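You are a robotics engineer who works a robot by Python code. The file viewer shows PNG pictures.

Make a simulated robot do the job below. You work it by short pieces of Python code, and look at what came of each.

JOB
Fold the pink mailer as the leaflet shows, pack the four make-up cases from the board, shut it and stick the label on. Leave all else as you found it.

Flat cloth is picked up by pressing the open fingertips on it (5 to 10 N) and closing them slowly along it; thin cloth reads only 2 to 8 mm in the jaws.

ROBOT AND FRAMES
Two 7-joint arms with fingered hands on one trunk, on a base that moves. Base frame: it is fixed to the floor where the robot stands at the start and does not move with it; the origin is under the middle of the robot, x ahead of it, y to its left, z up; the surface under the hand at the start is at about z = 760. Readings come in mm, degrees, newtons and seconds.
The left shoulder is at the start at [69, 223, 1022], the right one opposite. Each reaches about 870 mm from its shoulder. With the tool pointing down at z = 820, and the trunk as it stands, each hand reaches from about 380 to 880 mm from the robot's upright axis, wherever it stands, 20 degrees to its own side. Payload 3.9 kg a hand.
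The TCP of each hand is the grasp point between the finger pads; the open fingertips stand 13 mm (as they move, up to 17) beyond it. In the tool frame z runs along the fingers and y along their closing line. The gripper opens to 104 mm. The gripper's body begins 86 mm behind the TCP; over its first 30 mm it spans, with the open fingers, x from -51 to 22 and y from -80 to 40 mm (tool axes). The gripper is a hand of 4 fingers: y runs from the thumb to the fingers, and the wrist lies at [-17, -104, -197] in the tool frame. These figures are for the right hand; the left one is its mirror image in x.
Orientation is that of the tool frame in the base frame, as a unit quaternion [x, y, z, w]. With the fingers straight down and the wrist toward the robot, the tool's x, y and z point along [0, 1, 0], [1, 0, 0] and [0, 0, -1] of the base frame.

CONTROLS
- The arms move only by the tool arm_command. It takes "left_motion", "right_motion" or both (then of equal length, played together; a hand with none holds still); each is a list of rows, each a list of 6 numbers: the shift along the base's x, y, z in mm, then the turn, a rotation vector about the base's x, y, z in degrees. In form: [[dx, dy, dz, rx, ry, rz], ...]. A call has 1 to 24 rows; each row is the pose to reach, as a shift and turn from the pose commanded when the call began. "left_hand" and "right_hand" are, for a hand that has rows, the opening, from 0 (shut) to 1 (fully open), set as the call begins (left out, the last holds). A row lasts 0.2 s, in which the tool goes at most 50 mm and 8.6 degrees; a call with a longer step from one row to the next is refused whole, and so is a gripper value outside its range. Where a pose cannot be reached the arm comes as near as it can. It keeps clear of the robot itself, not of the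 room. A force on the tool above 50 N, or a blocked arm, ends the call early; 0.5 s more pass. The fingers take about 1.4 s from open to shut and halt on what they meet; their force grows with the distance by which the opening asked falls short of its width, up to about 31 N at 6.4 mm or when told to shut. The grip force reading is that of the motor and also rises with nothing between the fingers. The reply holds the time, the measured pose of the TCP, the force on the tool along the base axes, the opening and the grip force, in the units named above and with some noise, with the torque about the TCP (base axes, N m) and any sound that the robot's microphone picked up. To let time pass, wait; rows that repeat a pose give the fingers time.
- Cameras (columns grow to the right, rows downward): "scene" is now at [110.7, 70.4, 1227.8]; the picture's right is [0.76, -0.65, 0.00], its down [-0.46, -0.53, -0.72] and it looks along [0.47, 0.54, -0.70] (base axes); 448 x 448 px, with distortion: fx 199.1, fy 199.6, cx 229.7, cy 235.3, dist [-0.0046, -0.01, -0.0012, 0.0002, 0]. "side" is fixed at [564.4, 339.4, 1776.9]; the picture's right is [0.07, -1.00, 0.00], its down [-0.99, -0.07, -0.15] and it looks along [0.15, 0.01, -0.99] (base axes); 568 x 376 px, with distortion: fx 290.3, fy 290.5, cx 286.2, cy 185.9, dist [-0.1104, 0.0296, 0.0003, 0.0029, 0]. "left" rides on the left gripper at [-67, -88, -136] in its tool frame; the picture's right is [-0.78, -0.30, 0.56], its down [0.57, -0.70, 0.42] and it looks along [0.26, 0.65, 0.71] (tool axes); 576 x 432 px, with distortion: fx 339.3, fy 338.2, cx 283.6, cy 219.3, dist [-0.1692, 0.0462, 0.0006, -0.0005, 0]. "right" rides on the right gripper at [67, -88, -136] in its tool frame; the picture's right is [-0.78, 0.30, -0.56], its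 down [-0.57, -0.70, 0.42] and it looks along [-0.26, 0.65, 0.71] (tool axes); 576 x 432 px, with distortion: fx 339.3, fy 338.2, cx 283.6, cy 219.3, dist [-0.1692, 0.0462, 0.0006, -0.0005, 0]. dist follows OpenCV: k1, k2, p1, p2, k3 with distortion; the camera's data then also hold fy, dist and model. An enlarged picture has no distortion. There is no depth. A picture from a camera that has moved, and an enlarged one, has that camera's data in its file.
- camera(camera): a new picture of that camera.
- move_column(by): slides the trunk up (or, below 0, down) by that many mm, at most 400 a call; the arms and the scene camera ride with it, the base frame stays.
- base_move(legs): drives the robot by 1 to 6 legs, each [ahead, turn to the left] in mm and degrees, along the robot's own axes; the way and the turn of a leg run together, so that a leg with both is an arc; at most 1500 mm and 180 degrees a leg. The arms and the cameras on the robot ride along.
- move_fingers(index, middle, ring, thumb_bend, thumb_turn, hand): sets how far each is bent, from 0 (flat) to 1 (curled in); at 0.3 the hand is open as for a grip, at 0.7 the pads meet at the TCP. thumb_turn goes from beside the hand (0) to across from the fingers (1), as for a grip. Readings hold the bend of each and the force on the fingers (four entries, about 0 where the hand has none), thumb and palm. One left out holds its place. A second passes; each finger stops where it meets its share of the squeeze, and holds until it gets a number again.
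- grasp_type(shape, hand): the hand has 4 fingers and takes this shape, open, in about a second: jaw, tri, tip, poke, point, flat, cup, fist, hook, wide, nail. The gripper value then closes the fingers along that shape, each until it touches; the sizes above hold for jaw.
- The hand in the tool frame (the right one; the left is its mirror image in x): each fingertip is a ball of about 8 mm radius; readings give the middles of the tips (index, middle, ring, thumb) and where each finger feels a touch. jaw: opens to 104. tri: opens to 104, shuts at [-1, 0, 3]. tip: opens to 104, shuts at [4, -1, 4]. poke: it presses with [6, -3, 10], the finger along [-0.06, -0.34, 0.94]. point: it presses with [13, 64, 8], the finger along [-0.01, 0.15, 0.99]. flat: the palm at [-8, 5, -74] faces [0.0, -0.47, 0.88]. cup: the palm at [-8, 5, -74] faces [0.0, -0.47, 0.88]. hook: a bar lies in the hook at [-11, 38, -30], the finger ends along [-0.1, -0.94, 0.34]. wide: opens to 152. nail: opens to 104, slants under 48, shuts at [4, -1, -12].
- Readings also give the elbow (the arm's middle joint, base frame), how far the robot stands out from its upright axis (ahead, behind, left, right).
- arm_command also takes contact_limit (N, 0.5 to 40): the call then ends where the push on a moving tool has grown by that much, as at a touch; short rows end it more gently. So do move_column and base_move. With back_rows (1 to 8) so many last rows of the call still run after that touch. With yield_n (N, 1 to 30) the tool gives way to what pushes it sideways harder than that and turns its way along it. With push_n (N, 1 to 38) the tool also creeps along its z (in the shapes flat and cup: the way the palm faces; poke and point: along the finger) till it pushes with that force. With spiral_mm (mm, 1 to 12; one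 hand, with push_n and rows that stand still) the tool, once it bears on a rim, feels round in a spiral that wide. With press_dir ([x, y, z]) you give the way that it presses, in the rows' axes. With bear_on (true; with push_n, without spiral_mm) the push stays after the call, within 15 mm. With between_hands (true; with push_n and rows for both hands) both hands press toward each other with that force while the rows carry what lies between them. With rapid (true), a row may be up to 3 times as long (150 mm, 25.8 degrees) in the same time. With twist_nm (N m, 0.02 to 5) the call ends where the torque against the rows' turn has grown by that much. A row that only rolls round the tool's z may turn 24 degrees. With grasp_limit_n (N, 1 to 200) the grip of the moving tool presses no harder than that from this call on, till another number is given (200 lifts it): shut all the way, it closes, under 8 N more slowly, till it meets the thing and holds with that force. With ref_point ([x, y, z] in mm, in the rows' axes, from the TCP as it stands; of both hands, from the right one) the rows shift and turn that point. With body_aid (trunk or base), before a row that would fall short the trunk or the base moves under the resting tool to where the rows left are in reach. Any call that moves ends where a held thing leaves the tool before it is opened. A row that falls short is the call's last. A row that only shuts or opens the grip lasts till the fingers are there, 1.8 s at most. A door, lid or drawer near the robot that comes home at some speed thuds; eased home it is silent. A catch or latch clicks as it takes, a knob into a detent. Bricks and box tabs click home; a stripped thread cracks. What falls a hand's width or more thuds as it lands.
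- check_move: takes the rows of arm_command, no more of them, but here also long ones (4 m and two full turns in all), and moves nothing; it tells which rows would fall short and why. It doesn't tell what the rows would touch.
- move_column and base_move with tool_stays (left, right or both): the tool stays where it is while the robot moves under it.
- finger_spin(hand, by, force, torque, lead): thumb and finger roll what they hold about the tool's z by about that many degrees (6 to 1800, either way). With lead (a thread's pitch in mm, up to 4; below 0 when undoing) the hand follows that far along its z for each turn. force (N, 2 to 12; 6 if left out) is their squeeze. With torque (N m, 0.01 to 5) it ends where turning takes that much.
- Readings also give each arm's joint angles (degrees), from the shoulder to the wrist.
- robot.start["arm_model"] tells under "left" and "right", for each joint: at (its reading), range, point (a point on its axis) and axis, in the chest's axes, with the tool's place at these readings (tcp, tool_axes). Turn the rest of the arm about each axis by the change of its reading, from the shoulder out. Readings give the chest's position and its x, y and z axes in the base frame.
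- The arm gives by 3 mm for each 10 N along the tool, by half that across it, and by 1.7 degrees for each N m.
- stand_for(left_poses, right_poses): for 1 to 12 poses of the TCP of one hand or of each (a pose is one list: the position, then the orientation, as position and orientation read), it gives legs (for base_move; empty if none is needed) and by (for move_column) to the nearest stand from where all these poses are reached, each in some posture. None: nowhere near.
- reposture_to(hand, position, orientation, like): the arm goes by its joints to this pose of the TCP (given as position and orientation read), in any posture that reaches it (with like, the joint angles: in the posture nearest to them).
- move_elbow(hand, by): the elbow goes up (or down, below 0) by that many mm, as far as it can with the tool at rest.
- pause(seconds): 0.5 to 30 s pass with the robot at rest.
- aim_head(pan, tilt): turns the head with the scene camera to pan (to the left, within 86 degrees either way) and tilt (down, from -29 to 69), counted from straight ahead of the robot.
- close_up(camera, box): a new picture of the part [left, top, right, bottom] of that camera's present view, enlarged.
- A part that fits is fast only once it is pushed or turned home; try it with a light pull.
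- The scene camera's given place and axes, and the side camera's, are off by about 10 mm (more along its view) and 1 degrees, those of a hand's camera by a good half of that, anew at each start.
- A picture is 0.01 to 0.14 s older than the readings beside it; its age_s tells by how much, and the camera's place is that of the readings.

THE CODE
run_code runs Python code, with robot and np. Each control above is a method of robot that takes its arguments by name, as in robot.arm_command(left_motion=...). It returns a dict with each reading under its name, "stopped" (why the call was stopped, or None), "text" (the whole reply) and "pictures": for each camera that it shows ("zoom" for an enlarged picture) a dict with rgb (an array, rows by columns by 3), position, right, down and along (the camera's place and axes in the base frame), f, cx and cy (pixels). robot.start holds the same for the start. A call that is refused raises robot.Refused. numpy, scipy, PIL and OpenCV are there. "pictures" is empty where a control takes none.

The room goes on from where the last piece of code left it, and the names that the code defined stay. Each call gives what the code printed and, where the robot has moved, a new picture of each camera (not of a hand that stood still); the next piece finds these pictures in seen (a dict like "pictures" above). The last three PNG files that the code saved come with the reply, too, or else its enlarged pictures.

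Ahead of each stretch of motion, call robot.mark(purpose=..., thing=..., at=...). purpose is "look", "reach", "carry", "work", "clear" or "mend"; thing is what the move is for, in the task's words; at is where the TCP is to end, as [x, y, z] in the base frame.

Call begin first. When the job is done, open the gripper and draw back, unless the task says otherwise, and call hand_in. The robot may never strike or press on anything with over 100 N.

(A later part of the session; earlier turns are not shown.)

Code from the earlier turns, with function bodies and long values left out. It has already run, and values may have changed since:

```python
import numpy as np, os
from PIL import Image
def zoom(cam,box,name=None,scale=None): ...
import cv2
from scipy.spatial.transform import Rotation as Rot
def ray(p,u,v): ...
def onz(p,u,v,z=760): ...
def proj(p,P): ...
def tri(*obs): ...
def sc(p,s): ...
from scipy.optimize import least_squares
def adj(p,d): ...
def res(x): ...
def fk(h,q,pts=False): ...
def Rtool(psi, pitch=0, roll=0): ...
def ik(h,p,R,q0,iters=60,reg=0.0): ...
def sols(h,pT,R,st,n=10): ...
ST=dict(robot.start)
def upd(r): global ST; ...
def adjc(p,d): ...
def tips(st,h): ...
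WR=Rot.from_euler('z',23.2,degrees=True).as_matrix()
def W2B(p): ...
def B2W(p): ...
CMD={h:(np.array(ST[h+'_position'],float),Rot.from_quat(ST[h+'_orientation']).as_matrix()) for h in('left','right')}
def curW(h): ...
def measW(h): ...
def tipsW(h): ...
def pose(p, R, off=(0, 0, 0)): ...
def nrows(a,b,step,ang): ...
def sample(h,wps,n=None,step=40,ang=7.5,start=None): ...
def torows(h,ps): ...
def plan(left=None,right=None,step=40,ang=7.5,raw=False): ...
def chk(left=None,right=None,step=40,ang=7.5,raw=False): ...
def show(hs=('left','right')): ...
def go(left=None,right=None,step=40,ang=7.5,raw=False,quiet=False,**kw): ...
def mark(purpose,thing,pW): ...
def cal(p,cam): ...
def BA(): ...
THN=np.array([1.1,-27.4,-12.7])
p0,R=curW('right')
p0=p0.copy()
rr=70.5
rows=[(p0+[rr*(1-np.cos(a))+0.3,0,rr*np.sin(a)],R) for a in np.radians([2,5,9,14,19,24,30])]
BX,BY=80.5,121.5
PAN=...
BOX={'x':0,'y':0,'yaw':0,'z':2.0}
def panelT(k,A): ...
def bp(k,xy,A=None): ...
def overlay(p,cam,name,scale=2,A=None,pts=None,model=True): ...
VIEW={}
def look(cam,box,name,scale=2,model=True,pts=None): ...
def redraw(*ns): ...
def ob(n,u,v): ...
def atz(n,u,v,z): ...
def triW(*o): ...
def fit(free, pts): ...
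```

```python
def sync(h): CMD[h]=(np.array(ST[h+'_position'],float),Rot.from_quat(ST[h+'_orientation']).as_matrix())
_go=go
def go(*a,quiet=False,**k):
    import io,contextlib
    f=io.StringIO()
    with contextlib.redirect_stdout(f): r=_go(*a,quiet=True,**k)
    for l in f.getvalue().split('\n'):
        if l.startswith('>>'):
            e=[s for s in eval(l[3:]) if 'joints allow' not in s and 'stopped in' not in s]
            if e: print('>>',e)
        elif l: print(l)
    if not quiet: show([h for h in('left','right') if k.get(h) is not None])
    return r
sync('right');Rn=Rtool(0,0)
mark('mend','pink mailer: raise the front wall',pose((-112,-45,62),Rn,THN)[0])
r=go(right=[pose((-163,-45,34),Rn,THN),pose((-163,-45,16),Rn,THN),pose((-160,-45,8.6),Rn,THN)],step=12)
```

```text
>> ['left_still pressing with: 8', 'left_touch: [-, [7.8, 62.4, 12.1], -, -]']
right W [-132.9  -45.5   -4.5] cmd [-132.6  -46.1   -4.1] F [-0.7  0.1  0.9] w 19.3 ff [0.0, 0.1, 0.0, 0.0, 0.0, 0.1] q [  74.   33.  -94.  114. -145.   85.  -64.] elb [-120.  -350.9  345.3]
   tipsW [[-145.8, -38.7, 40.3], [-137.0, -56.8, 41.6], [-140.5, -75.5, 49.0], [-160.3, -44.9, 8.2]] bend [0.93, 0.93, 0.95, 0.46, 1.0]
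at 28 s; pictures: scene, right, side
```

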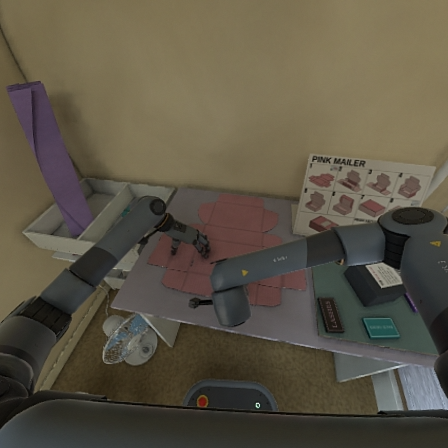

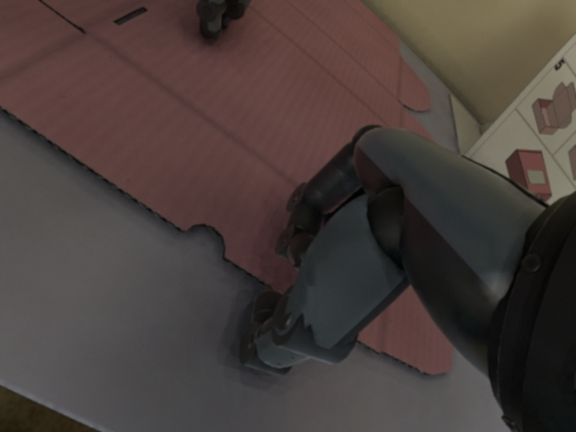

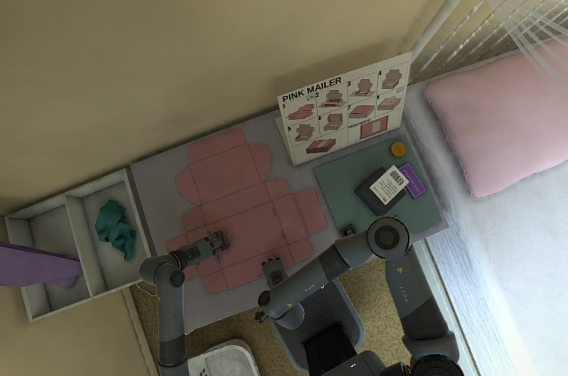

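```python
hx=-75.4;rr=70.5;nof=np.array([4.7,0,-6.7])
def arcp(a,inter): 
    a=np.radians(a);return np.array([hx-(rr-inter)*np.cos(a),-45,1.9+(rr-inter)*np.sin(a)])-nof
rows=[pose((-155,-45,8.6),Rn,THN),pose((-151.5,-45,8.6),Rn,THN)]+[pose(arcp(a,1.5+0.10*a),Rn,THN) for a in(0,2,5,9,14,19,24,30,36,42,48)]
r=go(right=rows,raw=True)
```

```text
>> ['left_still pressing with: 8', 'left_touch: [-, [8.1, 61.5, 11.3], -, -]']
right W [-97.  -44.3  43.9] cmd [-95.7 -46.1  43.6] F [-0.  -0.1 -0.7] w 19.3 ff [0.0, 0.0, 0.0, 0.0, 0.1, 0.0] q [  79.   38.  -90.  114. -138.   83.  -70.] elb [-115.8 -368.2  381.2]
   tipsW [[-109.9, -37.5, 88.7], [-101.0, -55.5, 90.1], [-104.5, -74.2, 97.5], [-124.4, -43.7, 56.6]] bend [0.93, 0.93, 0.95, 0.46, 1.0]
at 31 s; pictures: scene, right, side
```

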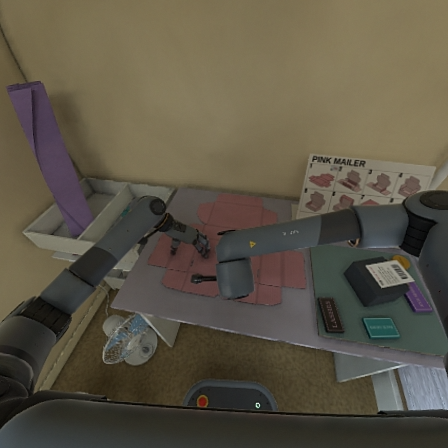

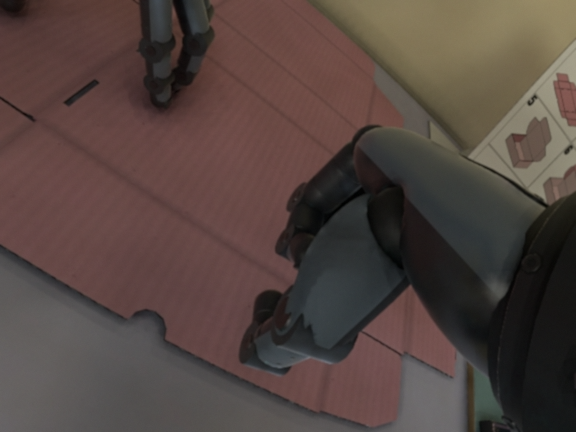

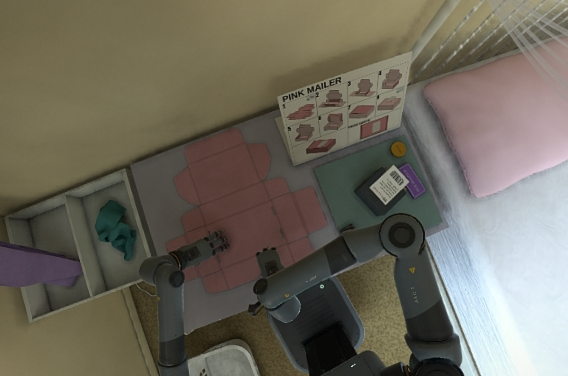

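```python
look('right',None,'a');look('left',None,'b');look('scene',[140,185,315,320],'c',2.3)
```

```text
at 31 s; pictures: a.png, b.png, c.png
```

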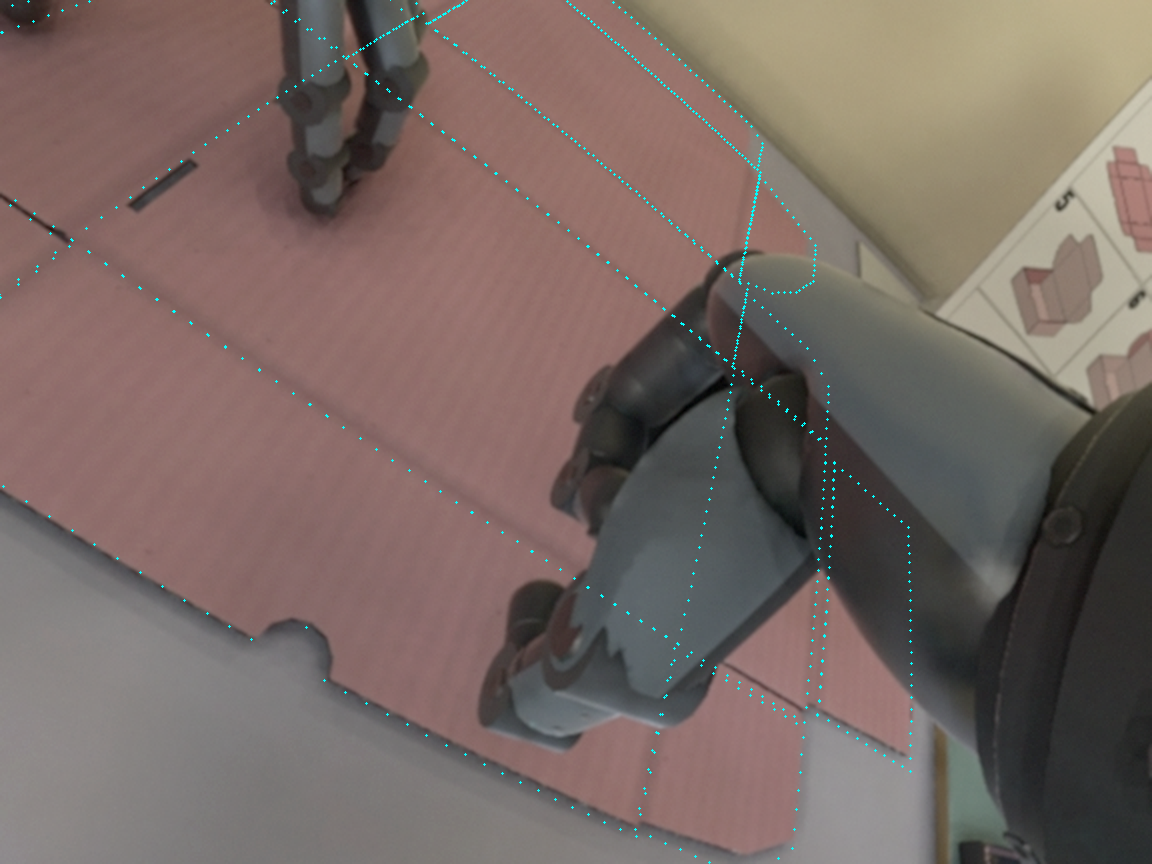

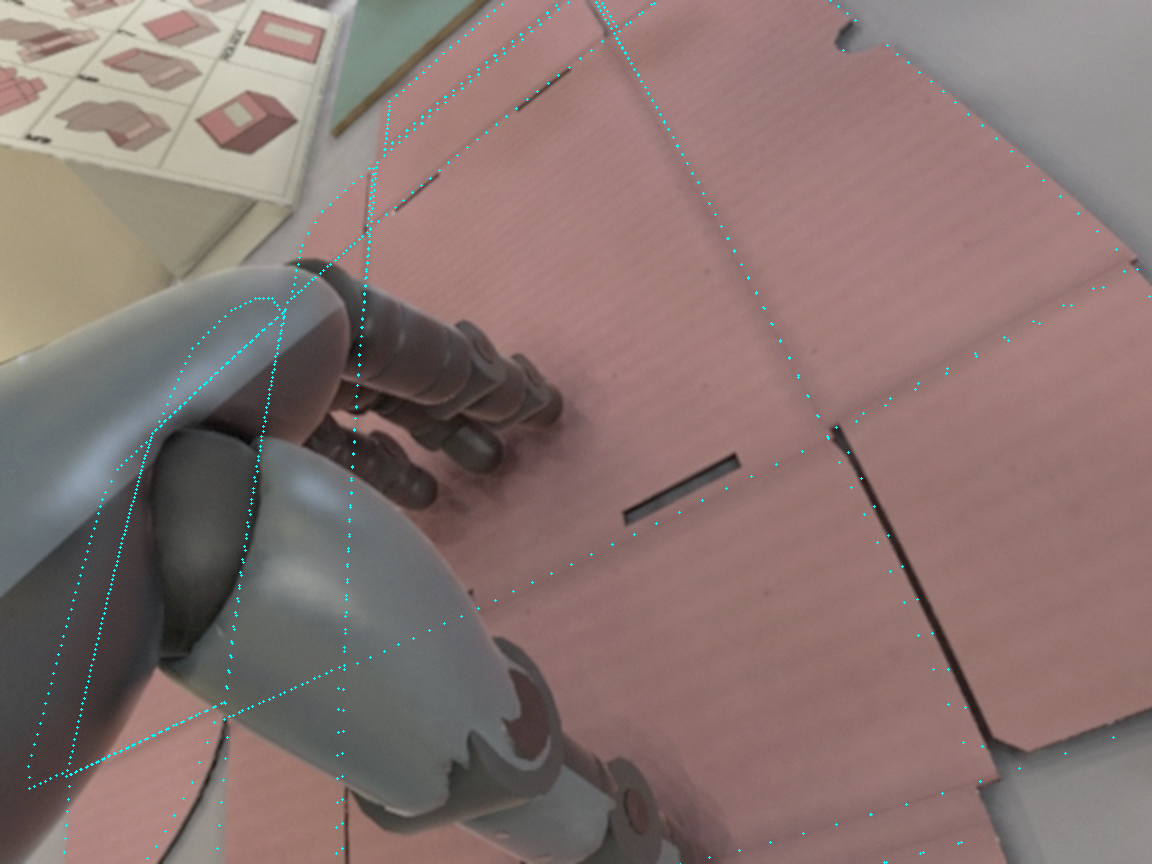

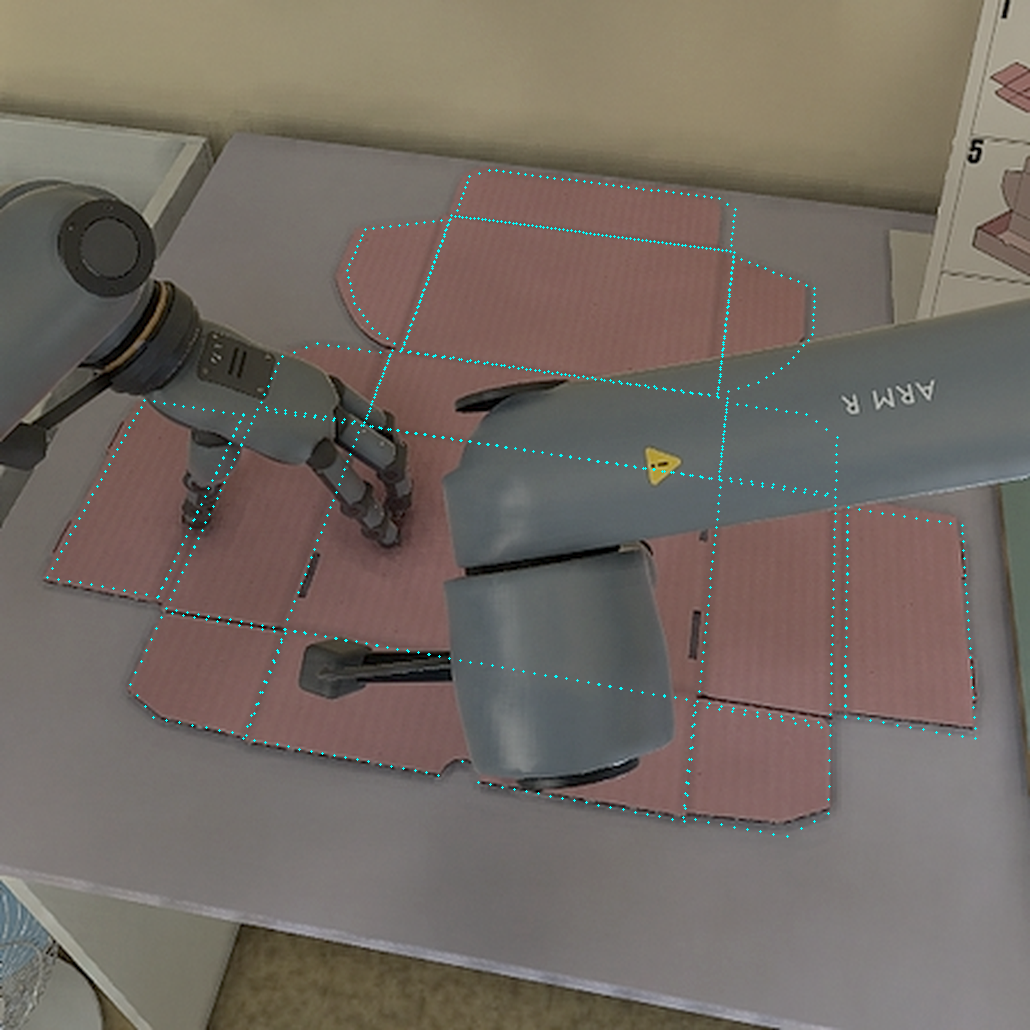

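```python
fit(['x','y','yaw','front'],[('a',71,241,'base',(-BX,BY)),('b',838,427,'base',(-BX,BY)),('b',607,35,'base',(-BX,-BY)),('b',365,230,'base',(BX,-BY)),('c',697,696,'base',(-BX,-BY)),('c',283,629,'base',(-BX,BY)),
('a',253,640,'front',(-151,11)),('a',331,680,'front',(-151,-11)),('b',884,45,'front',(-151,11)),('b',851,23,'front',(-151,-11)),('b',1137,261,'front',(-151,121)),('c',975,728,'inR',(-73.5,-274)),('c',45,578,'inL',(-73.5,274))])
mark('mend','pink mailer: hold the base firmly',curW('left')[0])
pl,Rl=curW('left')
Rl2=Rtool(-80,2.0,-2.5)
print(Rl2@np.array(ST['left_fingertips']).T)
```

```text
{'x': 5.5, 'y': -0.5, 'yaw': 1.6, 'front': 1.0} res mm [0.3 2.3 1.  1.8 1.  0.9 0.9 0.4 0.4 0.5 0.7 1.2 1.9]
[[ -2.5  20.7  45.  -10.4]
 [-61.  -56.6 -53.2  59. ]
 [ -0.4  -2.4   0.6  -2.9]]
at 31 s; pictures: none, as the robot has not moved
```

```python
go(right=[pose((-160,-30,40),Rn,THN),pose((-160,-30,11),Rn,THN)],step=20,quiet=True)
sync('left');pl,Rl=curW('left')
r=go(left=[(pl,Rl)]*5,raw=True,push_n=20,bear_on=True)
show(['right'])
```

```text
>> ['left_still pressing with: 8', 'left_touch: [-, [7.7, 63.1, 12.7], -, -]']
>> ['left_mean force: [-1.38, 1.63, 16.14]', 'left_still pressing with: 20', 'left_touch: [-, [8.6, 62.8, 12.2], -, [0.3, -60.5, 8.2]]', 'right_mean force: [-0.13, 0.13, 0.23]']
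left W [ -8.2 135.2  13.4] cmd [ -8.2 135.2  13.4] F [-1.7  2.4 20.3] w 103.7 ff [0.0, 17.8, 0.1, 0.0, 3.2, 0.1] q [ 27.  39. -25.  92.  80. -79. -61.] elb [-360.3  296.8  202.2]
   tipsW [[-10.6, 74.2, 11.8], [12.5, 78.5, 12.5], [36.7, 82.0, 15.7], [-18.5, 194.2, 10.9]] bend [0.3, 0.3, 0.3, 0.29, 0.98]
right W [-133.5  -30.    -0.2] cmd [-132.6  -31.1   -1.7] F [ 0.2 -0.1 -0.4] w 19.3 ff [0.0, 0.0, 0.0, 0.0, 0.1, 0.0] q [  75.   30.  -93.  111. -144.   86.  -65.] elb [-119.7 -337.   343. ]
   tipsW [[-146.5, -23.2, 44.6], [-137.6, -41.3, 45.9], [-141.2, -60.0, 53.3], [-160.9, -29.4, 12.5]] bend [0.93, 0.93, 0.95, 0.46, 1.0]
at 33 s; pictures: scene, right, side
```

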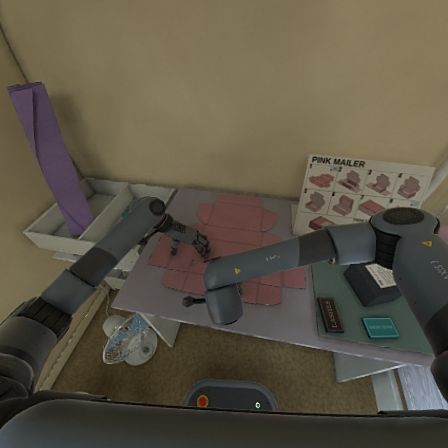

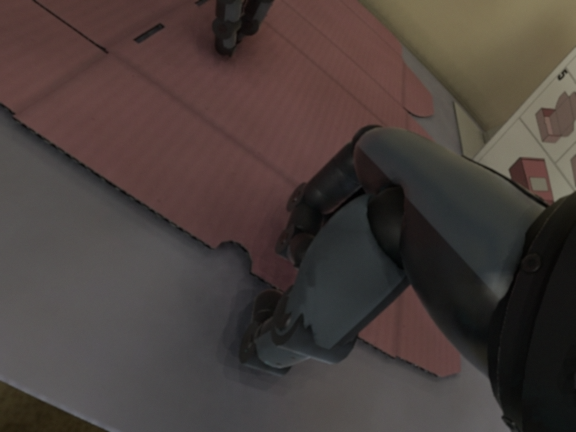

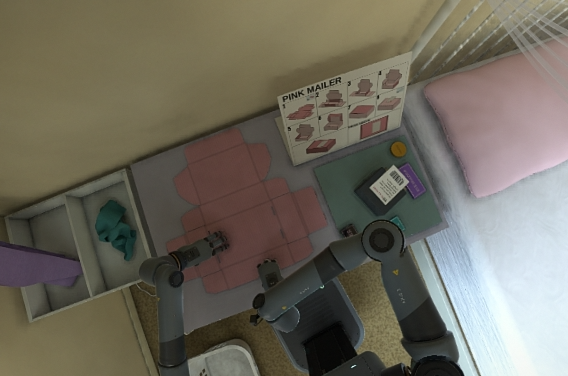

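```python
pl,Rl=curW('left');mt=np.array([11.3,60,4]);pm=pl+Rl@mt
Rl2=Rl@Rot.from_euler('x',-1.2,degrees=True).as_matrix();print((Rl2-Rl)@np.array([0,-120,0]))
r=go(left=[pose(pm,Rl2,mt)]*3,raw=True,push_n=20,bear_on=True)
sync('right')
rows=[pose((-159,-30,8.0),Rn,THN)]*3+[pose((x,-30,8.0),Rn,THN) for x in(-156,-153,-151,-149.5,-148,-147,-146)]
r=go(right=rows,raw=True,push_n=3)
print(r['right_fingertips'][3],r['right_ft_torque']);show(['left'])
```

```text
[ 0.1 -0.1 -2.5]
>> ['left_mean force: [-1.82, 1.36, 21.34]', 'left_still pressing with: 20', 'left_touch: [-, [8.0, 61.2, 11.7], -, [-0.3, -60.9, 6.5]]', 'right_mean force: [-0.42, 0.23, 0.44]']
left W [ -8.  134.5  13.2] cmd [ -8.  134.5  13.2] F [-1.1  2.1 22.2] w 103.4 ff [0.1, 16.0, 0.0, 0.0, 5.8, 0.0] q [ 27.  39. -25.  91.  81. -79. -61.] elb [-358.4  293.4  200.9]
   tipsW [[-10.4, 73.5, 12.5], [14.1, 78.4, 11.4], [36.9, 81.4, 16.0], [-19.4, 194.8, 9.7]] bend [0.3, 0.31, 0.3, 0.28, 0.98]
>> ['left_still pressing with: 20', 'left_touch: [-, [6.8, 62.9, 12.4], -, [0.5, -61.2, 6.6]]', 'right_touch: [-, -, -, [1.0, -22.9, -6.7]]']
right W [-122.7  -30.5   -4.1] cmd [-122.7  -30.5   -4.1] F [-5.3 -1.4  3.5] w 20.1 ff [0.0, 0.0, 0.0, 0.0, 8.1, 0.1] q [  75.   30.  -94.  109. -144.   84.  -67.] elb [-120.4 -335.7  341.7]
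   tipsW [[-135.6, -23.3, 40.7], [-126.5, -41.2, 42.2], [-129.9, -59.9, 49.8], [-151.6, -30.5, 9.4]] bend [0.93, 0.93, 0.95, 0.44, 1.0]
[0.2, -28.9, -13.4] [-0.02, 0.02, 0.06]
left W [ -8.3 135.2  13.2] cmd [ -8.  134.5  13.2] F [-0.   5.  19.9] w 103.8 ff [0.0, 13.4, 0.0, 0.0, 6.3, 0.0] q [ 27.  39. -25.  92.  80. -79. -61.] elb [-360.   292.6  203.9]
   tipsW [[-10.5, 74.2, 12.2], [13.1, 77.9, 12.0], [36.7, 82.2, 16.2], [-19.8, 195.4, 9.9]] bend [0.3, 0.3, 0.3, 0.34, 0.98]
at 36 s; pictures: scene, right, side
```

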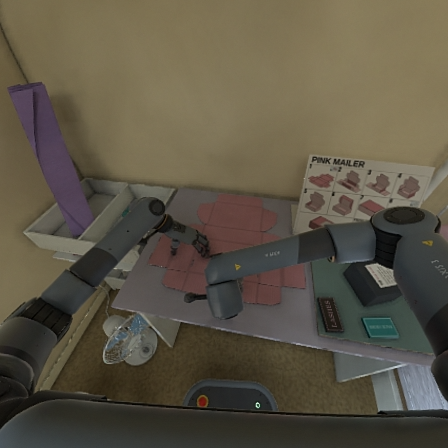

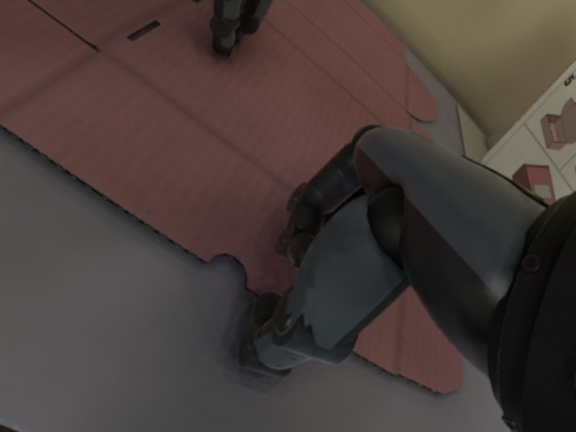

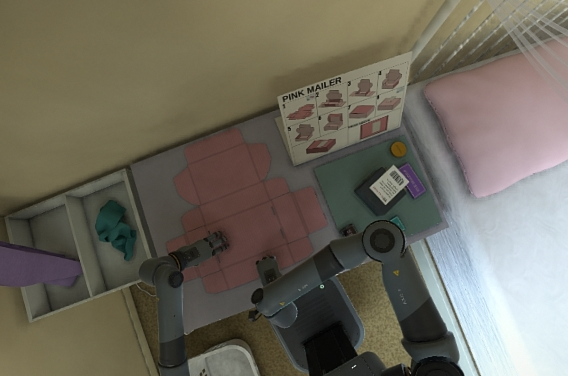

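```python
p0,R=curW('right')
rows=[(p0+[h*h/141.,0,h],R) for h in(0.7,1.5,2.5,3.5,5,7,9,12,15,18)]
r=go(right=rows,raw=True,push_n=5,press_dir=list(WR@[1,0,0]))
print(r['right_fingertips'][3]);show(['left'])
look('right',[100,150,400,375],'a',2)
```

```text
>> ['left_still pressing with: 20', 'left_touch: [-, [8.0, 63.5, 12.2], -, [-1.0, -60.3, 8.6]]']
right W [-114.8  -30.4   11.4] cmd [-114.8  -30.4   11.4] F [-0.1 -0.2  0.2] w 19.9 ff [0.1, 0.0, 0.1, 0.1, 0.0, 0.0] q [  76.   32.  -92.  110. -142.   84.  -68.] elb [-121.4 -339.9  357.1]
   tipsW [[-127.8, -23.2, 56.1], [-118.8, -41.2, 57.7], [-122.3, -59.8, 65.3], [-142.9, -29.3, 24.2]] bend [0.93, 0.93, 0.95, 0.46, 1.0]
[1.1, -28.1, -12.9]
left W [ -7.7 135.5  13.3] cmd [ -8.  134.5  13.2] F [-1.6  4.3 21.4] w 102.0 ff [0.0, 13.9, 0.0, 0.0, 7.7, 0.0] q [ 27.  39. -25.  92.  80. -79. -61.] elb [-361.2  295.3  201.1]
   tipsW [[-9.7, 74.4, 12.4], [13.9, 78.2, 12.1], [37.5, 82.5, 16.2], [-19.2, 193.1, 8.9]] bend [0.3, 0.3, 0.3, 0.31, 0.97]
at 39 s; pictures: scene, right, side, a.png
```

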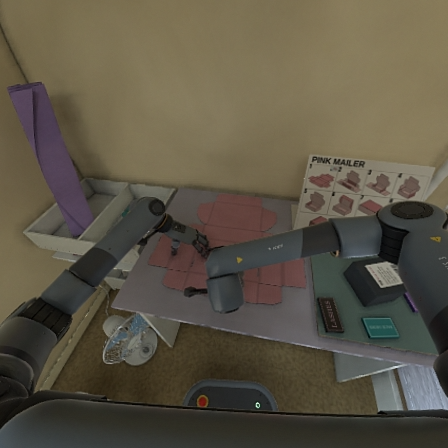

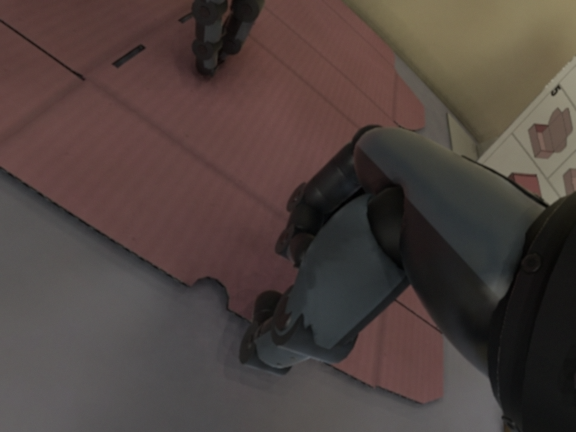

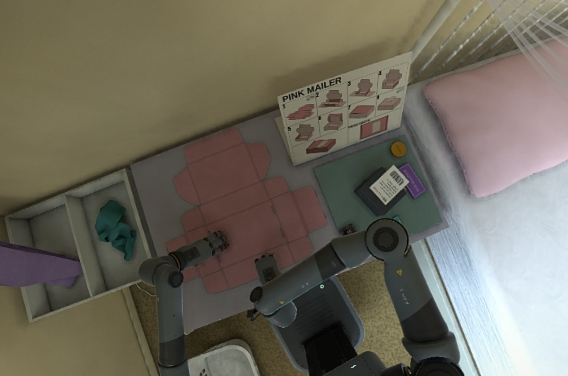

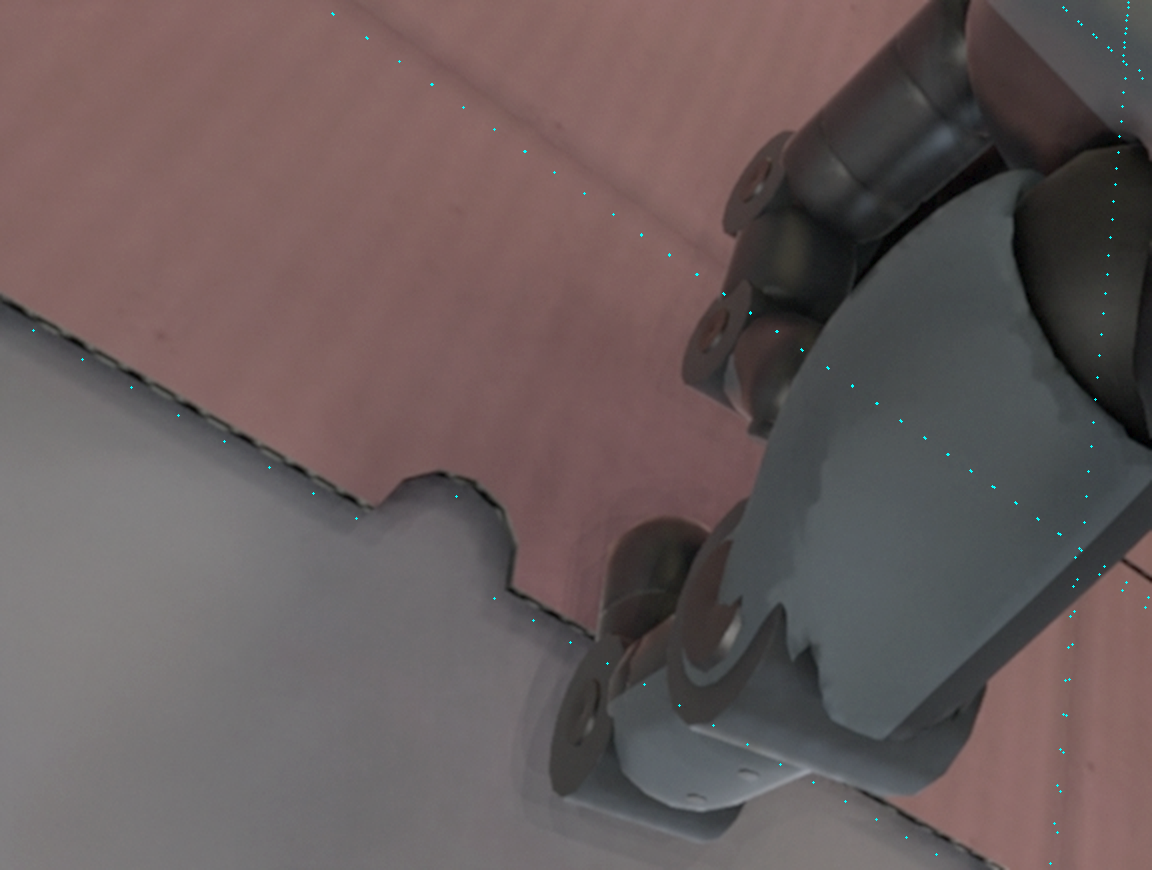

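```python
look('scene',[100,180,340,350],'c',2.5);look('side',[120,110,400,345],'b',2)
```

```text
at 39 s; pictures: c.png, b.png
```

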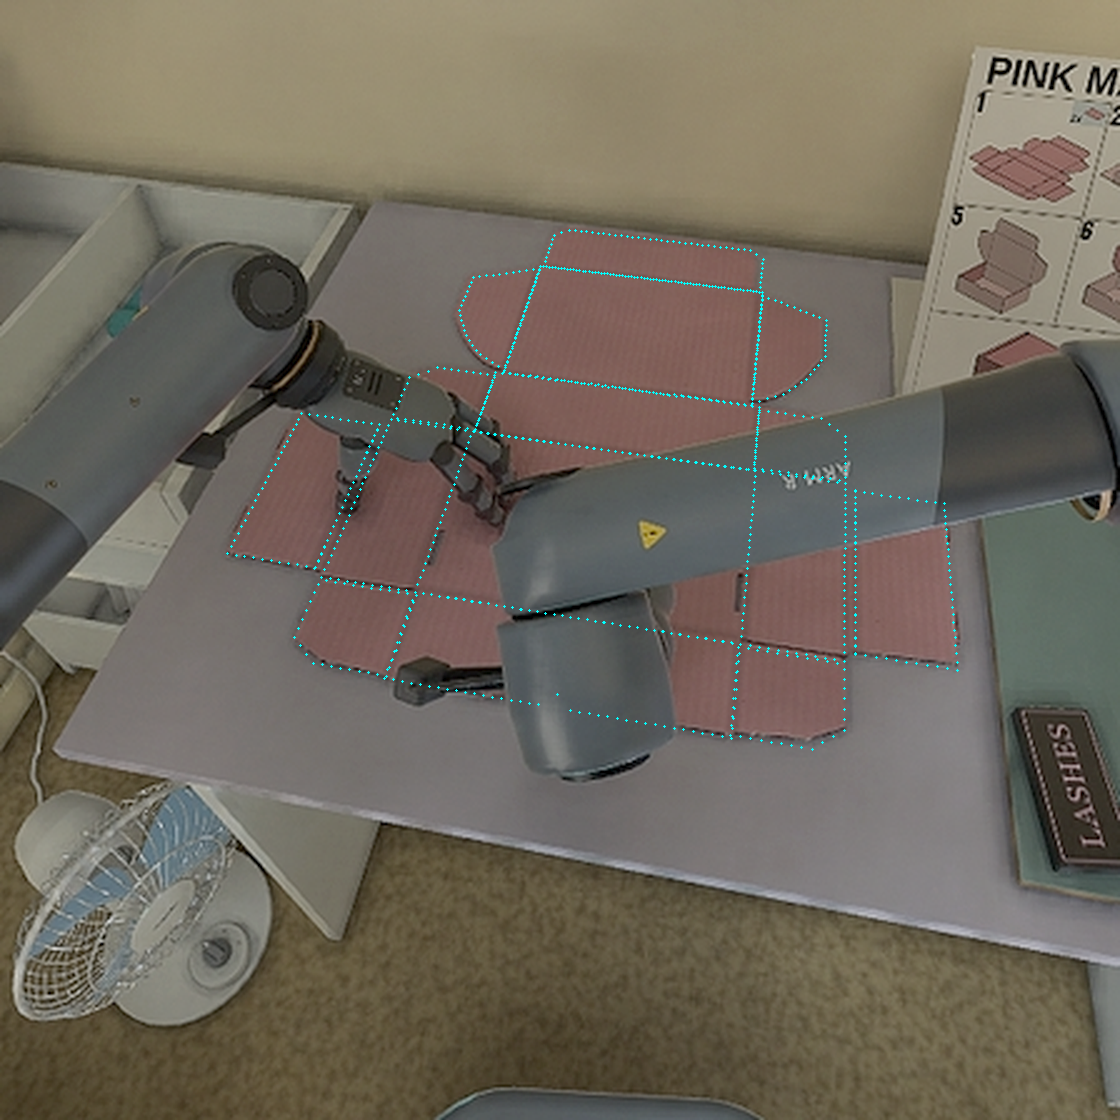

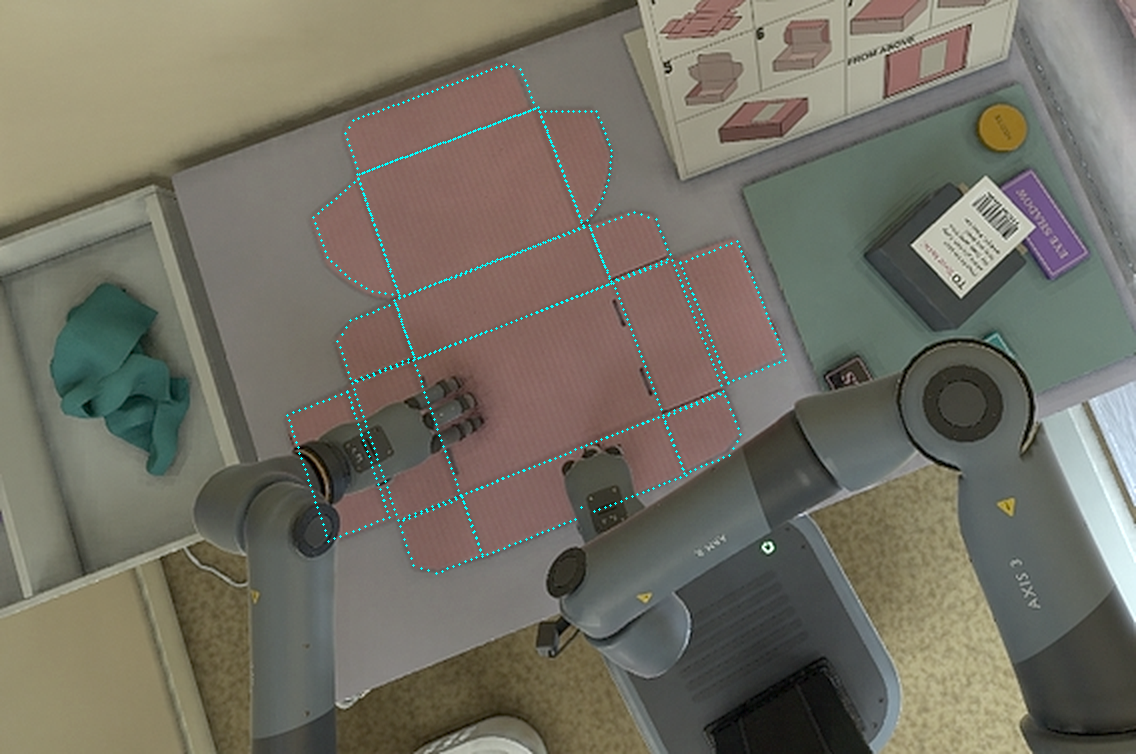

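```python
for u,v in[(54,745),(400,815),(800,895),(1110,957)]: print('edge scene',atz('c',u,v,0))
for u,v in[(340,698),(530,622),(1060,410),(1130,381)]: print('edge side',atz('b',u,v,0))
print('board',atz('c',1020,884,6),atz('b',745,187,6))
print('shelf corner',triW(('c',360,205),('b',166,187)))
fit(['x','y','yaw'],[('c',747,639,'base',(-BX,-BY)),('c',414,589,'base',(-BX,BY)),('c',958,664,'inR',(-73.5,-274)),('c',227,553,'inL',(-73.5,274)),('c',751,403,'lid',(154,-113)),('c',500,369,'lid',(154,113))])
print(B2W(ST['chest position']))
```

```text
edge scene [-237.   314.6    0. ]
edge scene [-233.2   74.3    0. ]
edge scene [-228.8 -177.2    0. ]
edge scene [-225.6 -355.5    0. ]
edge side [-237.7  307.3    0. ]
edge side [-233.    88.9    0. ]
edge side [-219.2 -551.8    0. ]
edge side [-216.3 -640.5    0. ]
board [-197.6 -305.7    6. ] [ 142.8 -302.7    6. ]
shelf corner (array([370.4, 337.5,   1. ]), array([2.1, 2.1]))
{'x': 8.1, 'y': -0.5, 'yaw': 2.1} res mm [3.7 2.  0.5 0.8 1.6 2.3]
[-529.5 -120.7  391.2]
at 39 s; pictures: none, as the robot has not moved
```

```python
sync('left');sync('right');pl,Rl=curW('left')
mark('work','pink mailer: draw it over the desk edge',pl+[-205,0,0])
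go(right=[pose((-175,-30,45),Rtool(10,10),THN)],quiet=True)
Rl3=Rot.from_euler('z',-1,degrees=True).as_matrix()@Rl
r=go(left=[(pl+[-4,2,0],Rl),(pl+[-46,23,0],Rl3),(pl+[-50,25,0],Rl3)],step=9,push_n=12,bear_on=True)
```

```text
>> ['left_still pressing with: 20', 'left_touch: [-, [7.9, 64.1, 11.9], -, [-1.2, -62.0, 7.0]]']
>> ['left_still pressing with: 12', 'left_touch: [-, [7.6, 61.0, 13.0], -, [-2.3, -58.2, 9.6]]']
left W [-56.1 158.4  13.9] cmd [-56.1 158.4  13.9] F [ 3.7 -1.9 12.7] w 91.3 ff [0.1, 6.2, 0.0, 0.0, 21.8, 0.0] q [ 18.  45. -21. 102.  83. -80. -62.] elb [-406.2  316.6  205.7]
   tipsW [[-59.5, 97.5, 12.6], [-35.4, 102.3, 11.8], [-12.1, 104.5, 16.3], [-65.9, 210.2, 9.9]] bend [0.3, 0.31, 0.3, 0.4, 0.97]
at 43 s; pictures: scene, right, left, side
```

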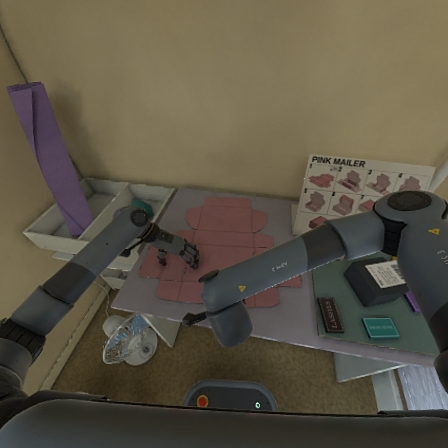

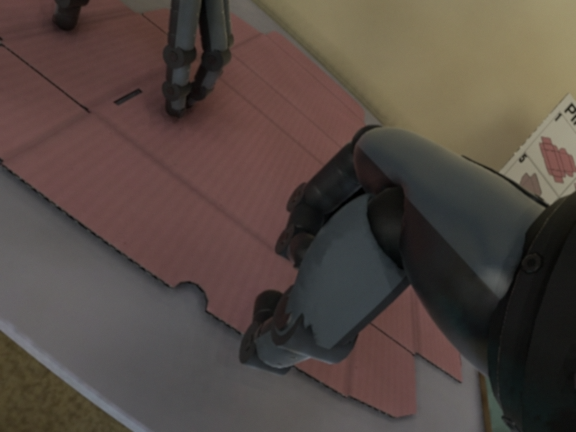

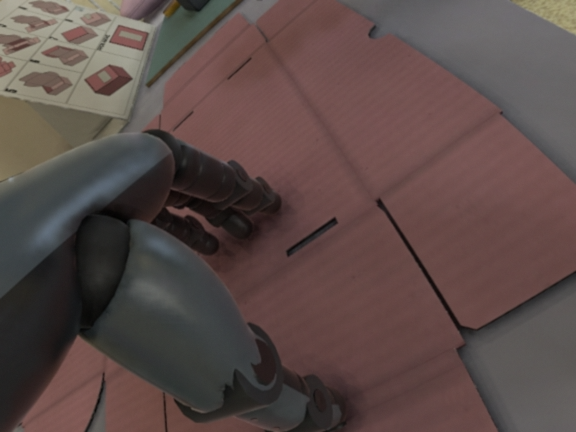

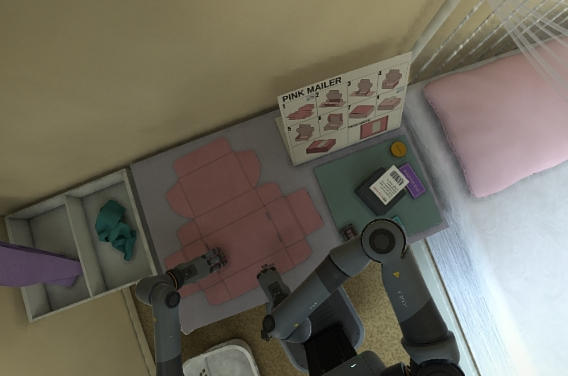

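```python
BOX.update(x=-33,y=22,yaw=6)
look('side',[120,110,400,345],'b',2);look('left',None,'a')
```

```text
at 46 s; pictures: b.png, a.png
```

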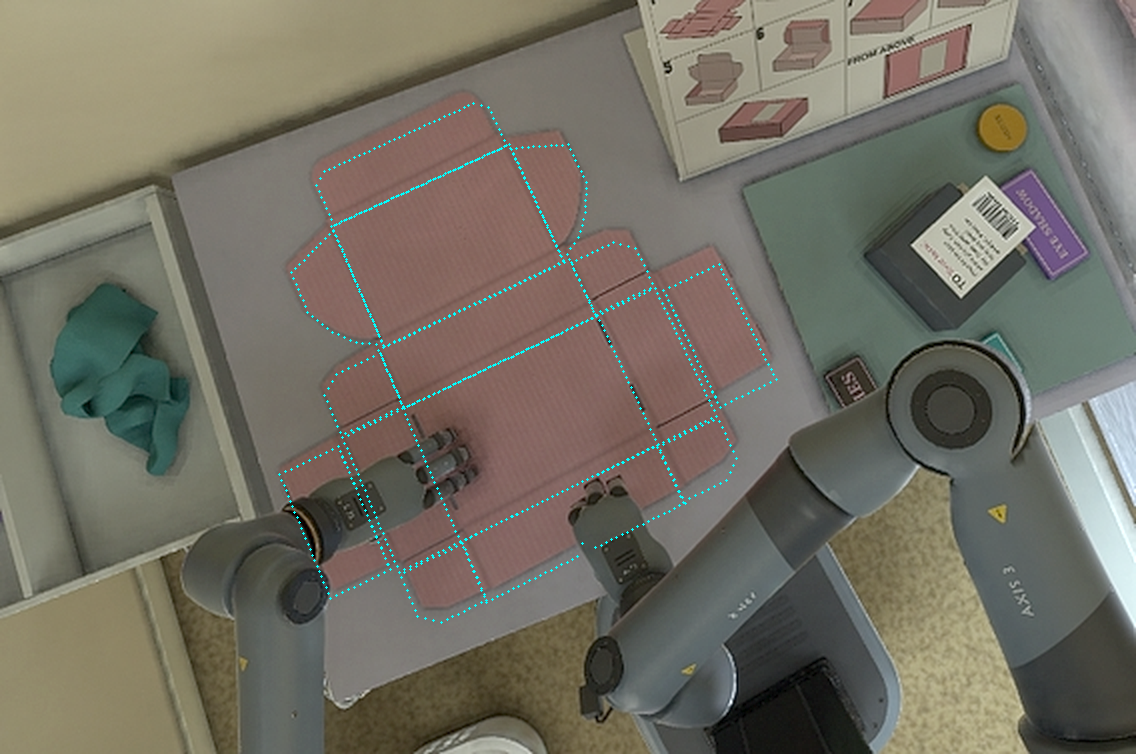

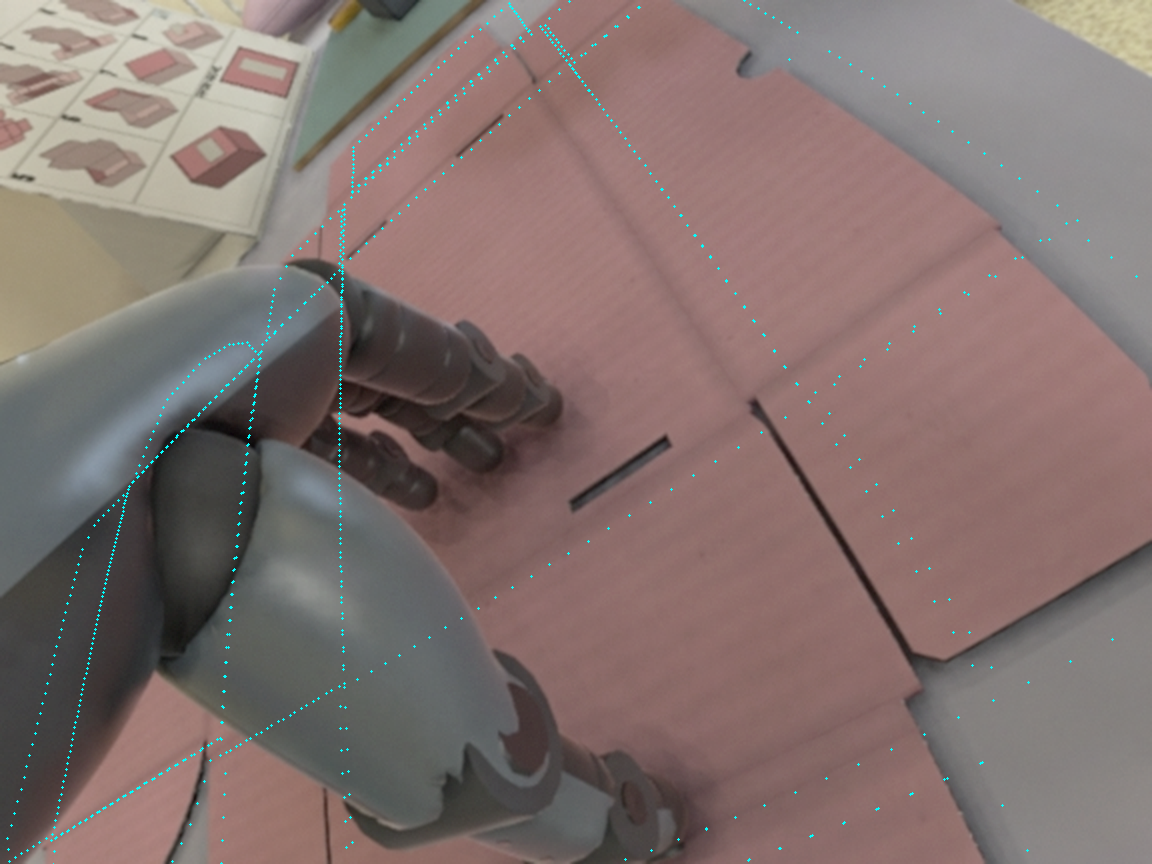

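```python
fit(['x','y','yaw'],[('a',754,402,'base',(-BX,BY)),('a',534,80,'base',(-BX,-BY)),('a',1001,229,'front',(-151,121)),('a',779,70,'front',(-151,11)),('b',657,426,'base',(-BX,-BY)),('b',592,300,'base',(BX,-BY)),('b',715,245,'inR',(73.5,-274)),('b',774,360,'inR',(-73.5,-274))])
def boxpose(p,psi,pitch=0,roll=0,off=(0,0,0)):
    Rb=Rot.from_euler('z',BOX['yaw'],degrees=True).as_matrix()
    return pose(np.array([BOX['x'],BOX['y'],0])+Rb@np.array(p,float),Rb@Rtool(psi,pitch,roll),off)
sync('left');pl,Rl=curW('left')
mark('mend','pink mailer: press with the pads',boxpose((15,55,-2),-80)[0])
go(left=[(pl+[0,0,12],Rl),boxpose((15,55,30),-80)],quiet=True)
r=upd(robot.grasp_type(shape='wide',hand='left'));print(r['left_fingertips'],r['left_bend'])
```

```text
{'x': -17.6, 'y': 17.3, 'yaw': 7.4} res mm [1.1 2.3 0.5 0.6 0.7 2.1 1.4 1.4]
[[-15.6, 82.1, -13.5], [11.7, 82.5, -12.1], [37.1, 81.6, -14.8], [-0.9, -82.2, -11.4]] [0.14, 0.16, 0.14, 0.0, 0.96]
at 49 s; pictures: scene, left, side
```

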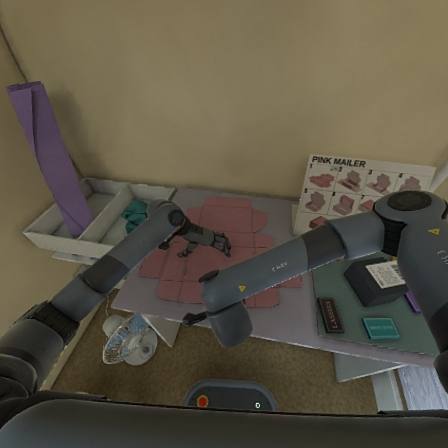

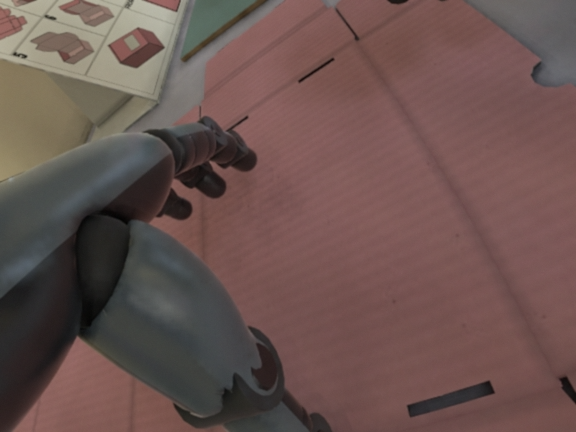

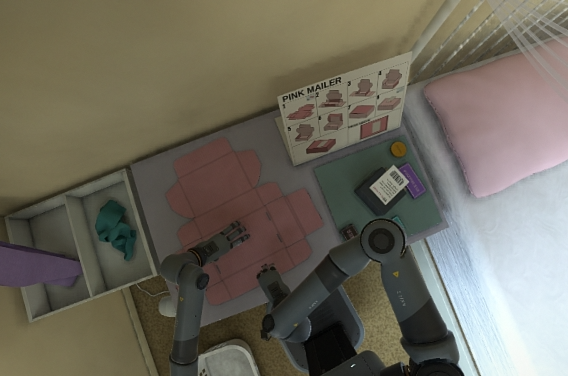

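```python
mark('work','pink mailer: draw it over the desk edge',(-182,55,-2))
go(left=[boxpose((15,55,2),-80)],quiet=True)
go(left=[boxpose((15,55,2),-80)]*3,raw=True,push_n=9,bear_on=True)
pl,Rl=curW('left')
BOX.update(x=-43,y=26,yaw=1)
pt,Rt=boxpose((15,55,pl[2]),-80)
r=go(left=[(pt,Rt)],step=6,ang=1.3,push_n=9,bear_on=True)
look('side',[120,110,400,345],'b',2)
```

```text
>> ['left_touch: [-, [12.8, 89.1, -6.1], -, [0.0, -83.5, -5.8]]']
>> ['left_mean force: [-1.03, 0.9, 7.14]', 'left_still pressing with: 9', 'left_touch: [-, [12.5, 89.1, -5.1], -, [0.1, -84.4, -6.5]]', 'right_mean force: [0.46, -0.2, 0.12]']
left W [-11.1  74.5  -3.7] cmd [-11.1  74.5  -3.7] F [-1.9  2.7  9.6] w 151.8 ff [0.1, 7.1, 0.1, 0.0, 2.5, 0.0] q [ 26.  35. -31.  97.  70. -73. -46.] elb [-363.   276.3  184.7]
   tipsW [[0.4, -8.7, 11.5], [24.8, -3.7, 10.9], [50.2, 7.2, 14.2], [-36.6, 154.1, 9.4]] bend [0.14, 0.15, 0.13, 0.0, 0.96]
>> ['left_still pressing with: 9', 'left_touch: [-, [10.4, 90.4, -6.9], -, [-0.2, -83.9, -6.7]]']
left W [-27.1  78.4  -4.1] cmd [-27.1  78.4  -4.1] F [ 2.5 -1.4  9.2] w 151.9 ff [0.0, 7.6, 0.0, 0.1, 1.7, 0.0] q [ 24.  37. -31.  99.  74. -75. -52.] elb [-370.1  284.5  189.8]
   tipsW [[-24.5, -5.6, 10.8], [0.1, -4.0, 10.0], [26.7, 5.0, 13.8], [-43.2, 161.1, 10.8]] bend [0.14, 0.14, 0.13, 0.0, 0.96]
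at 52 s; pictures: scene, left, side, b.png
```

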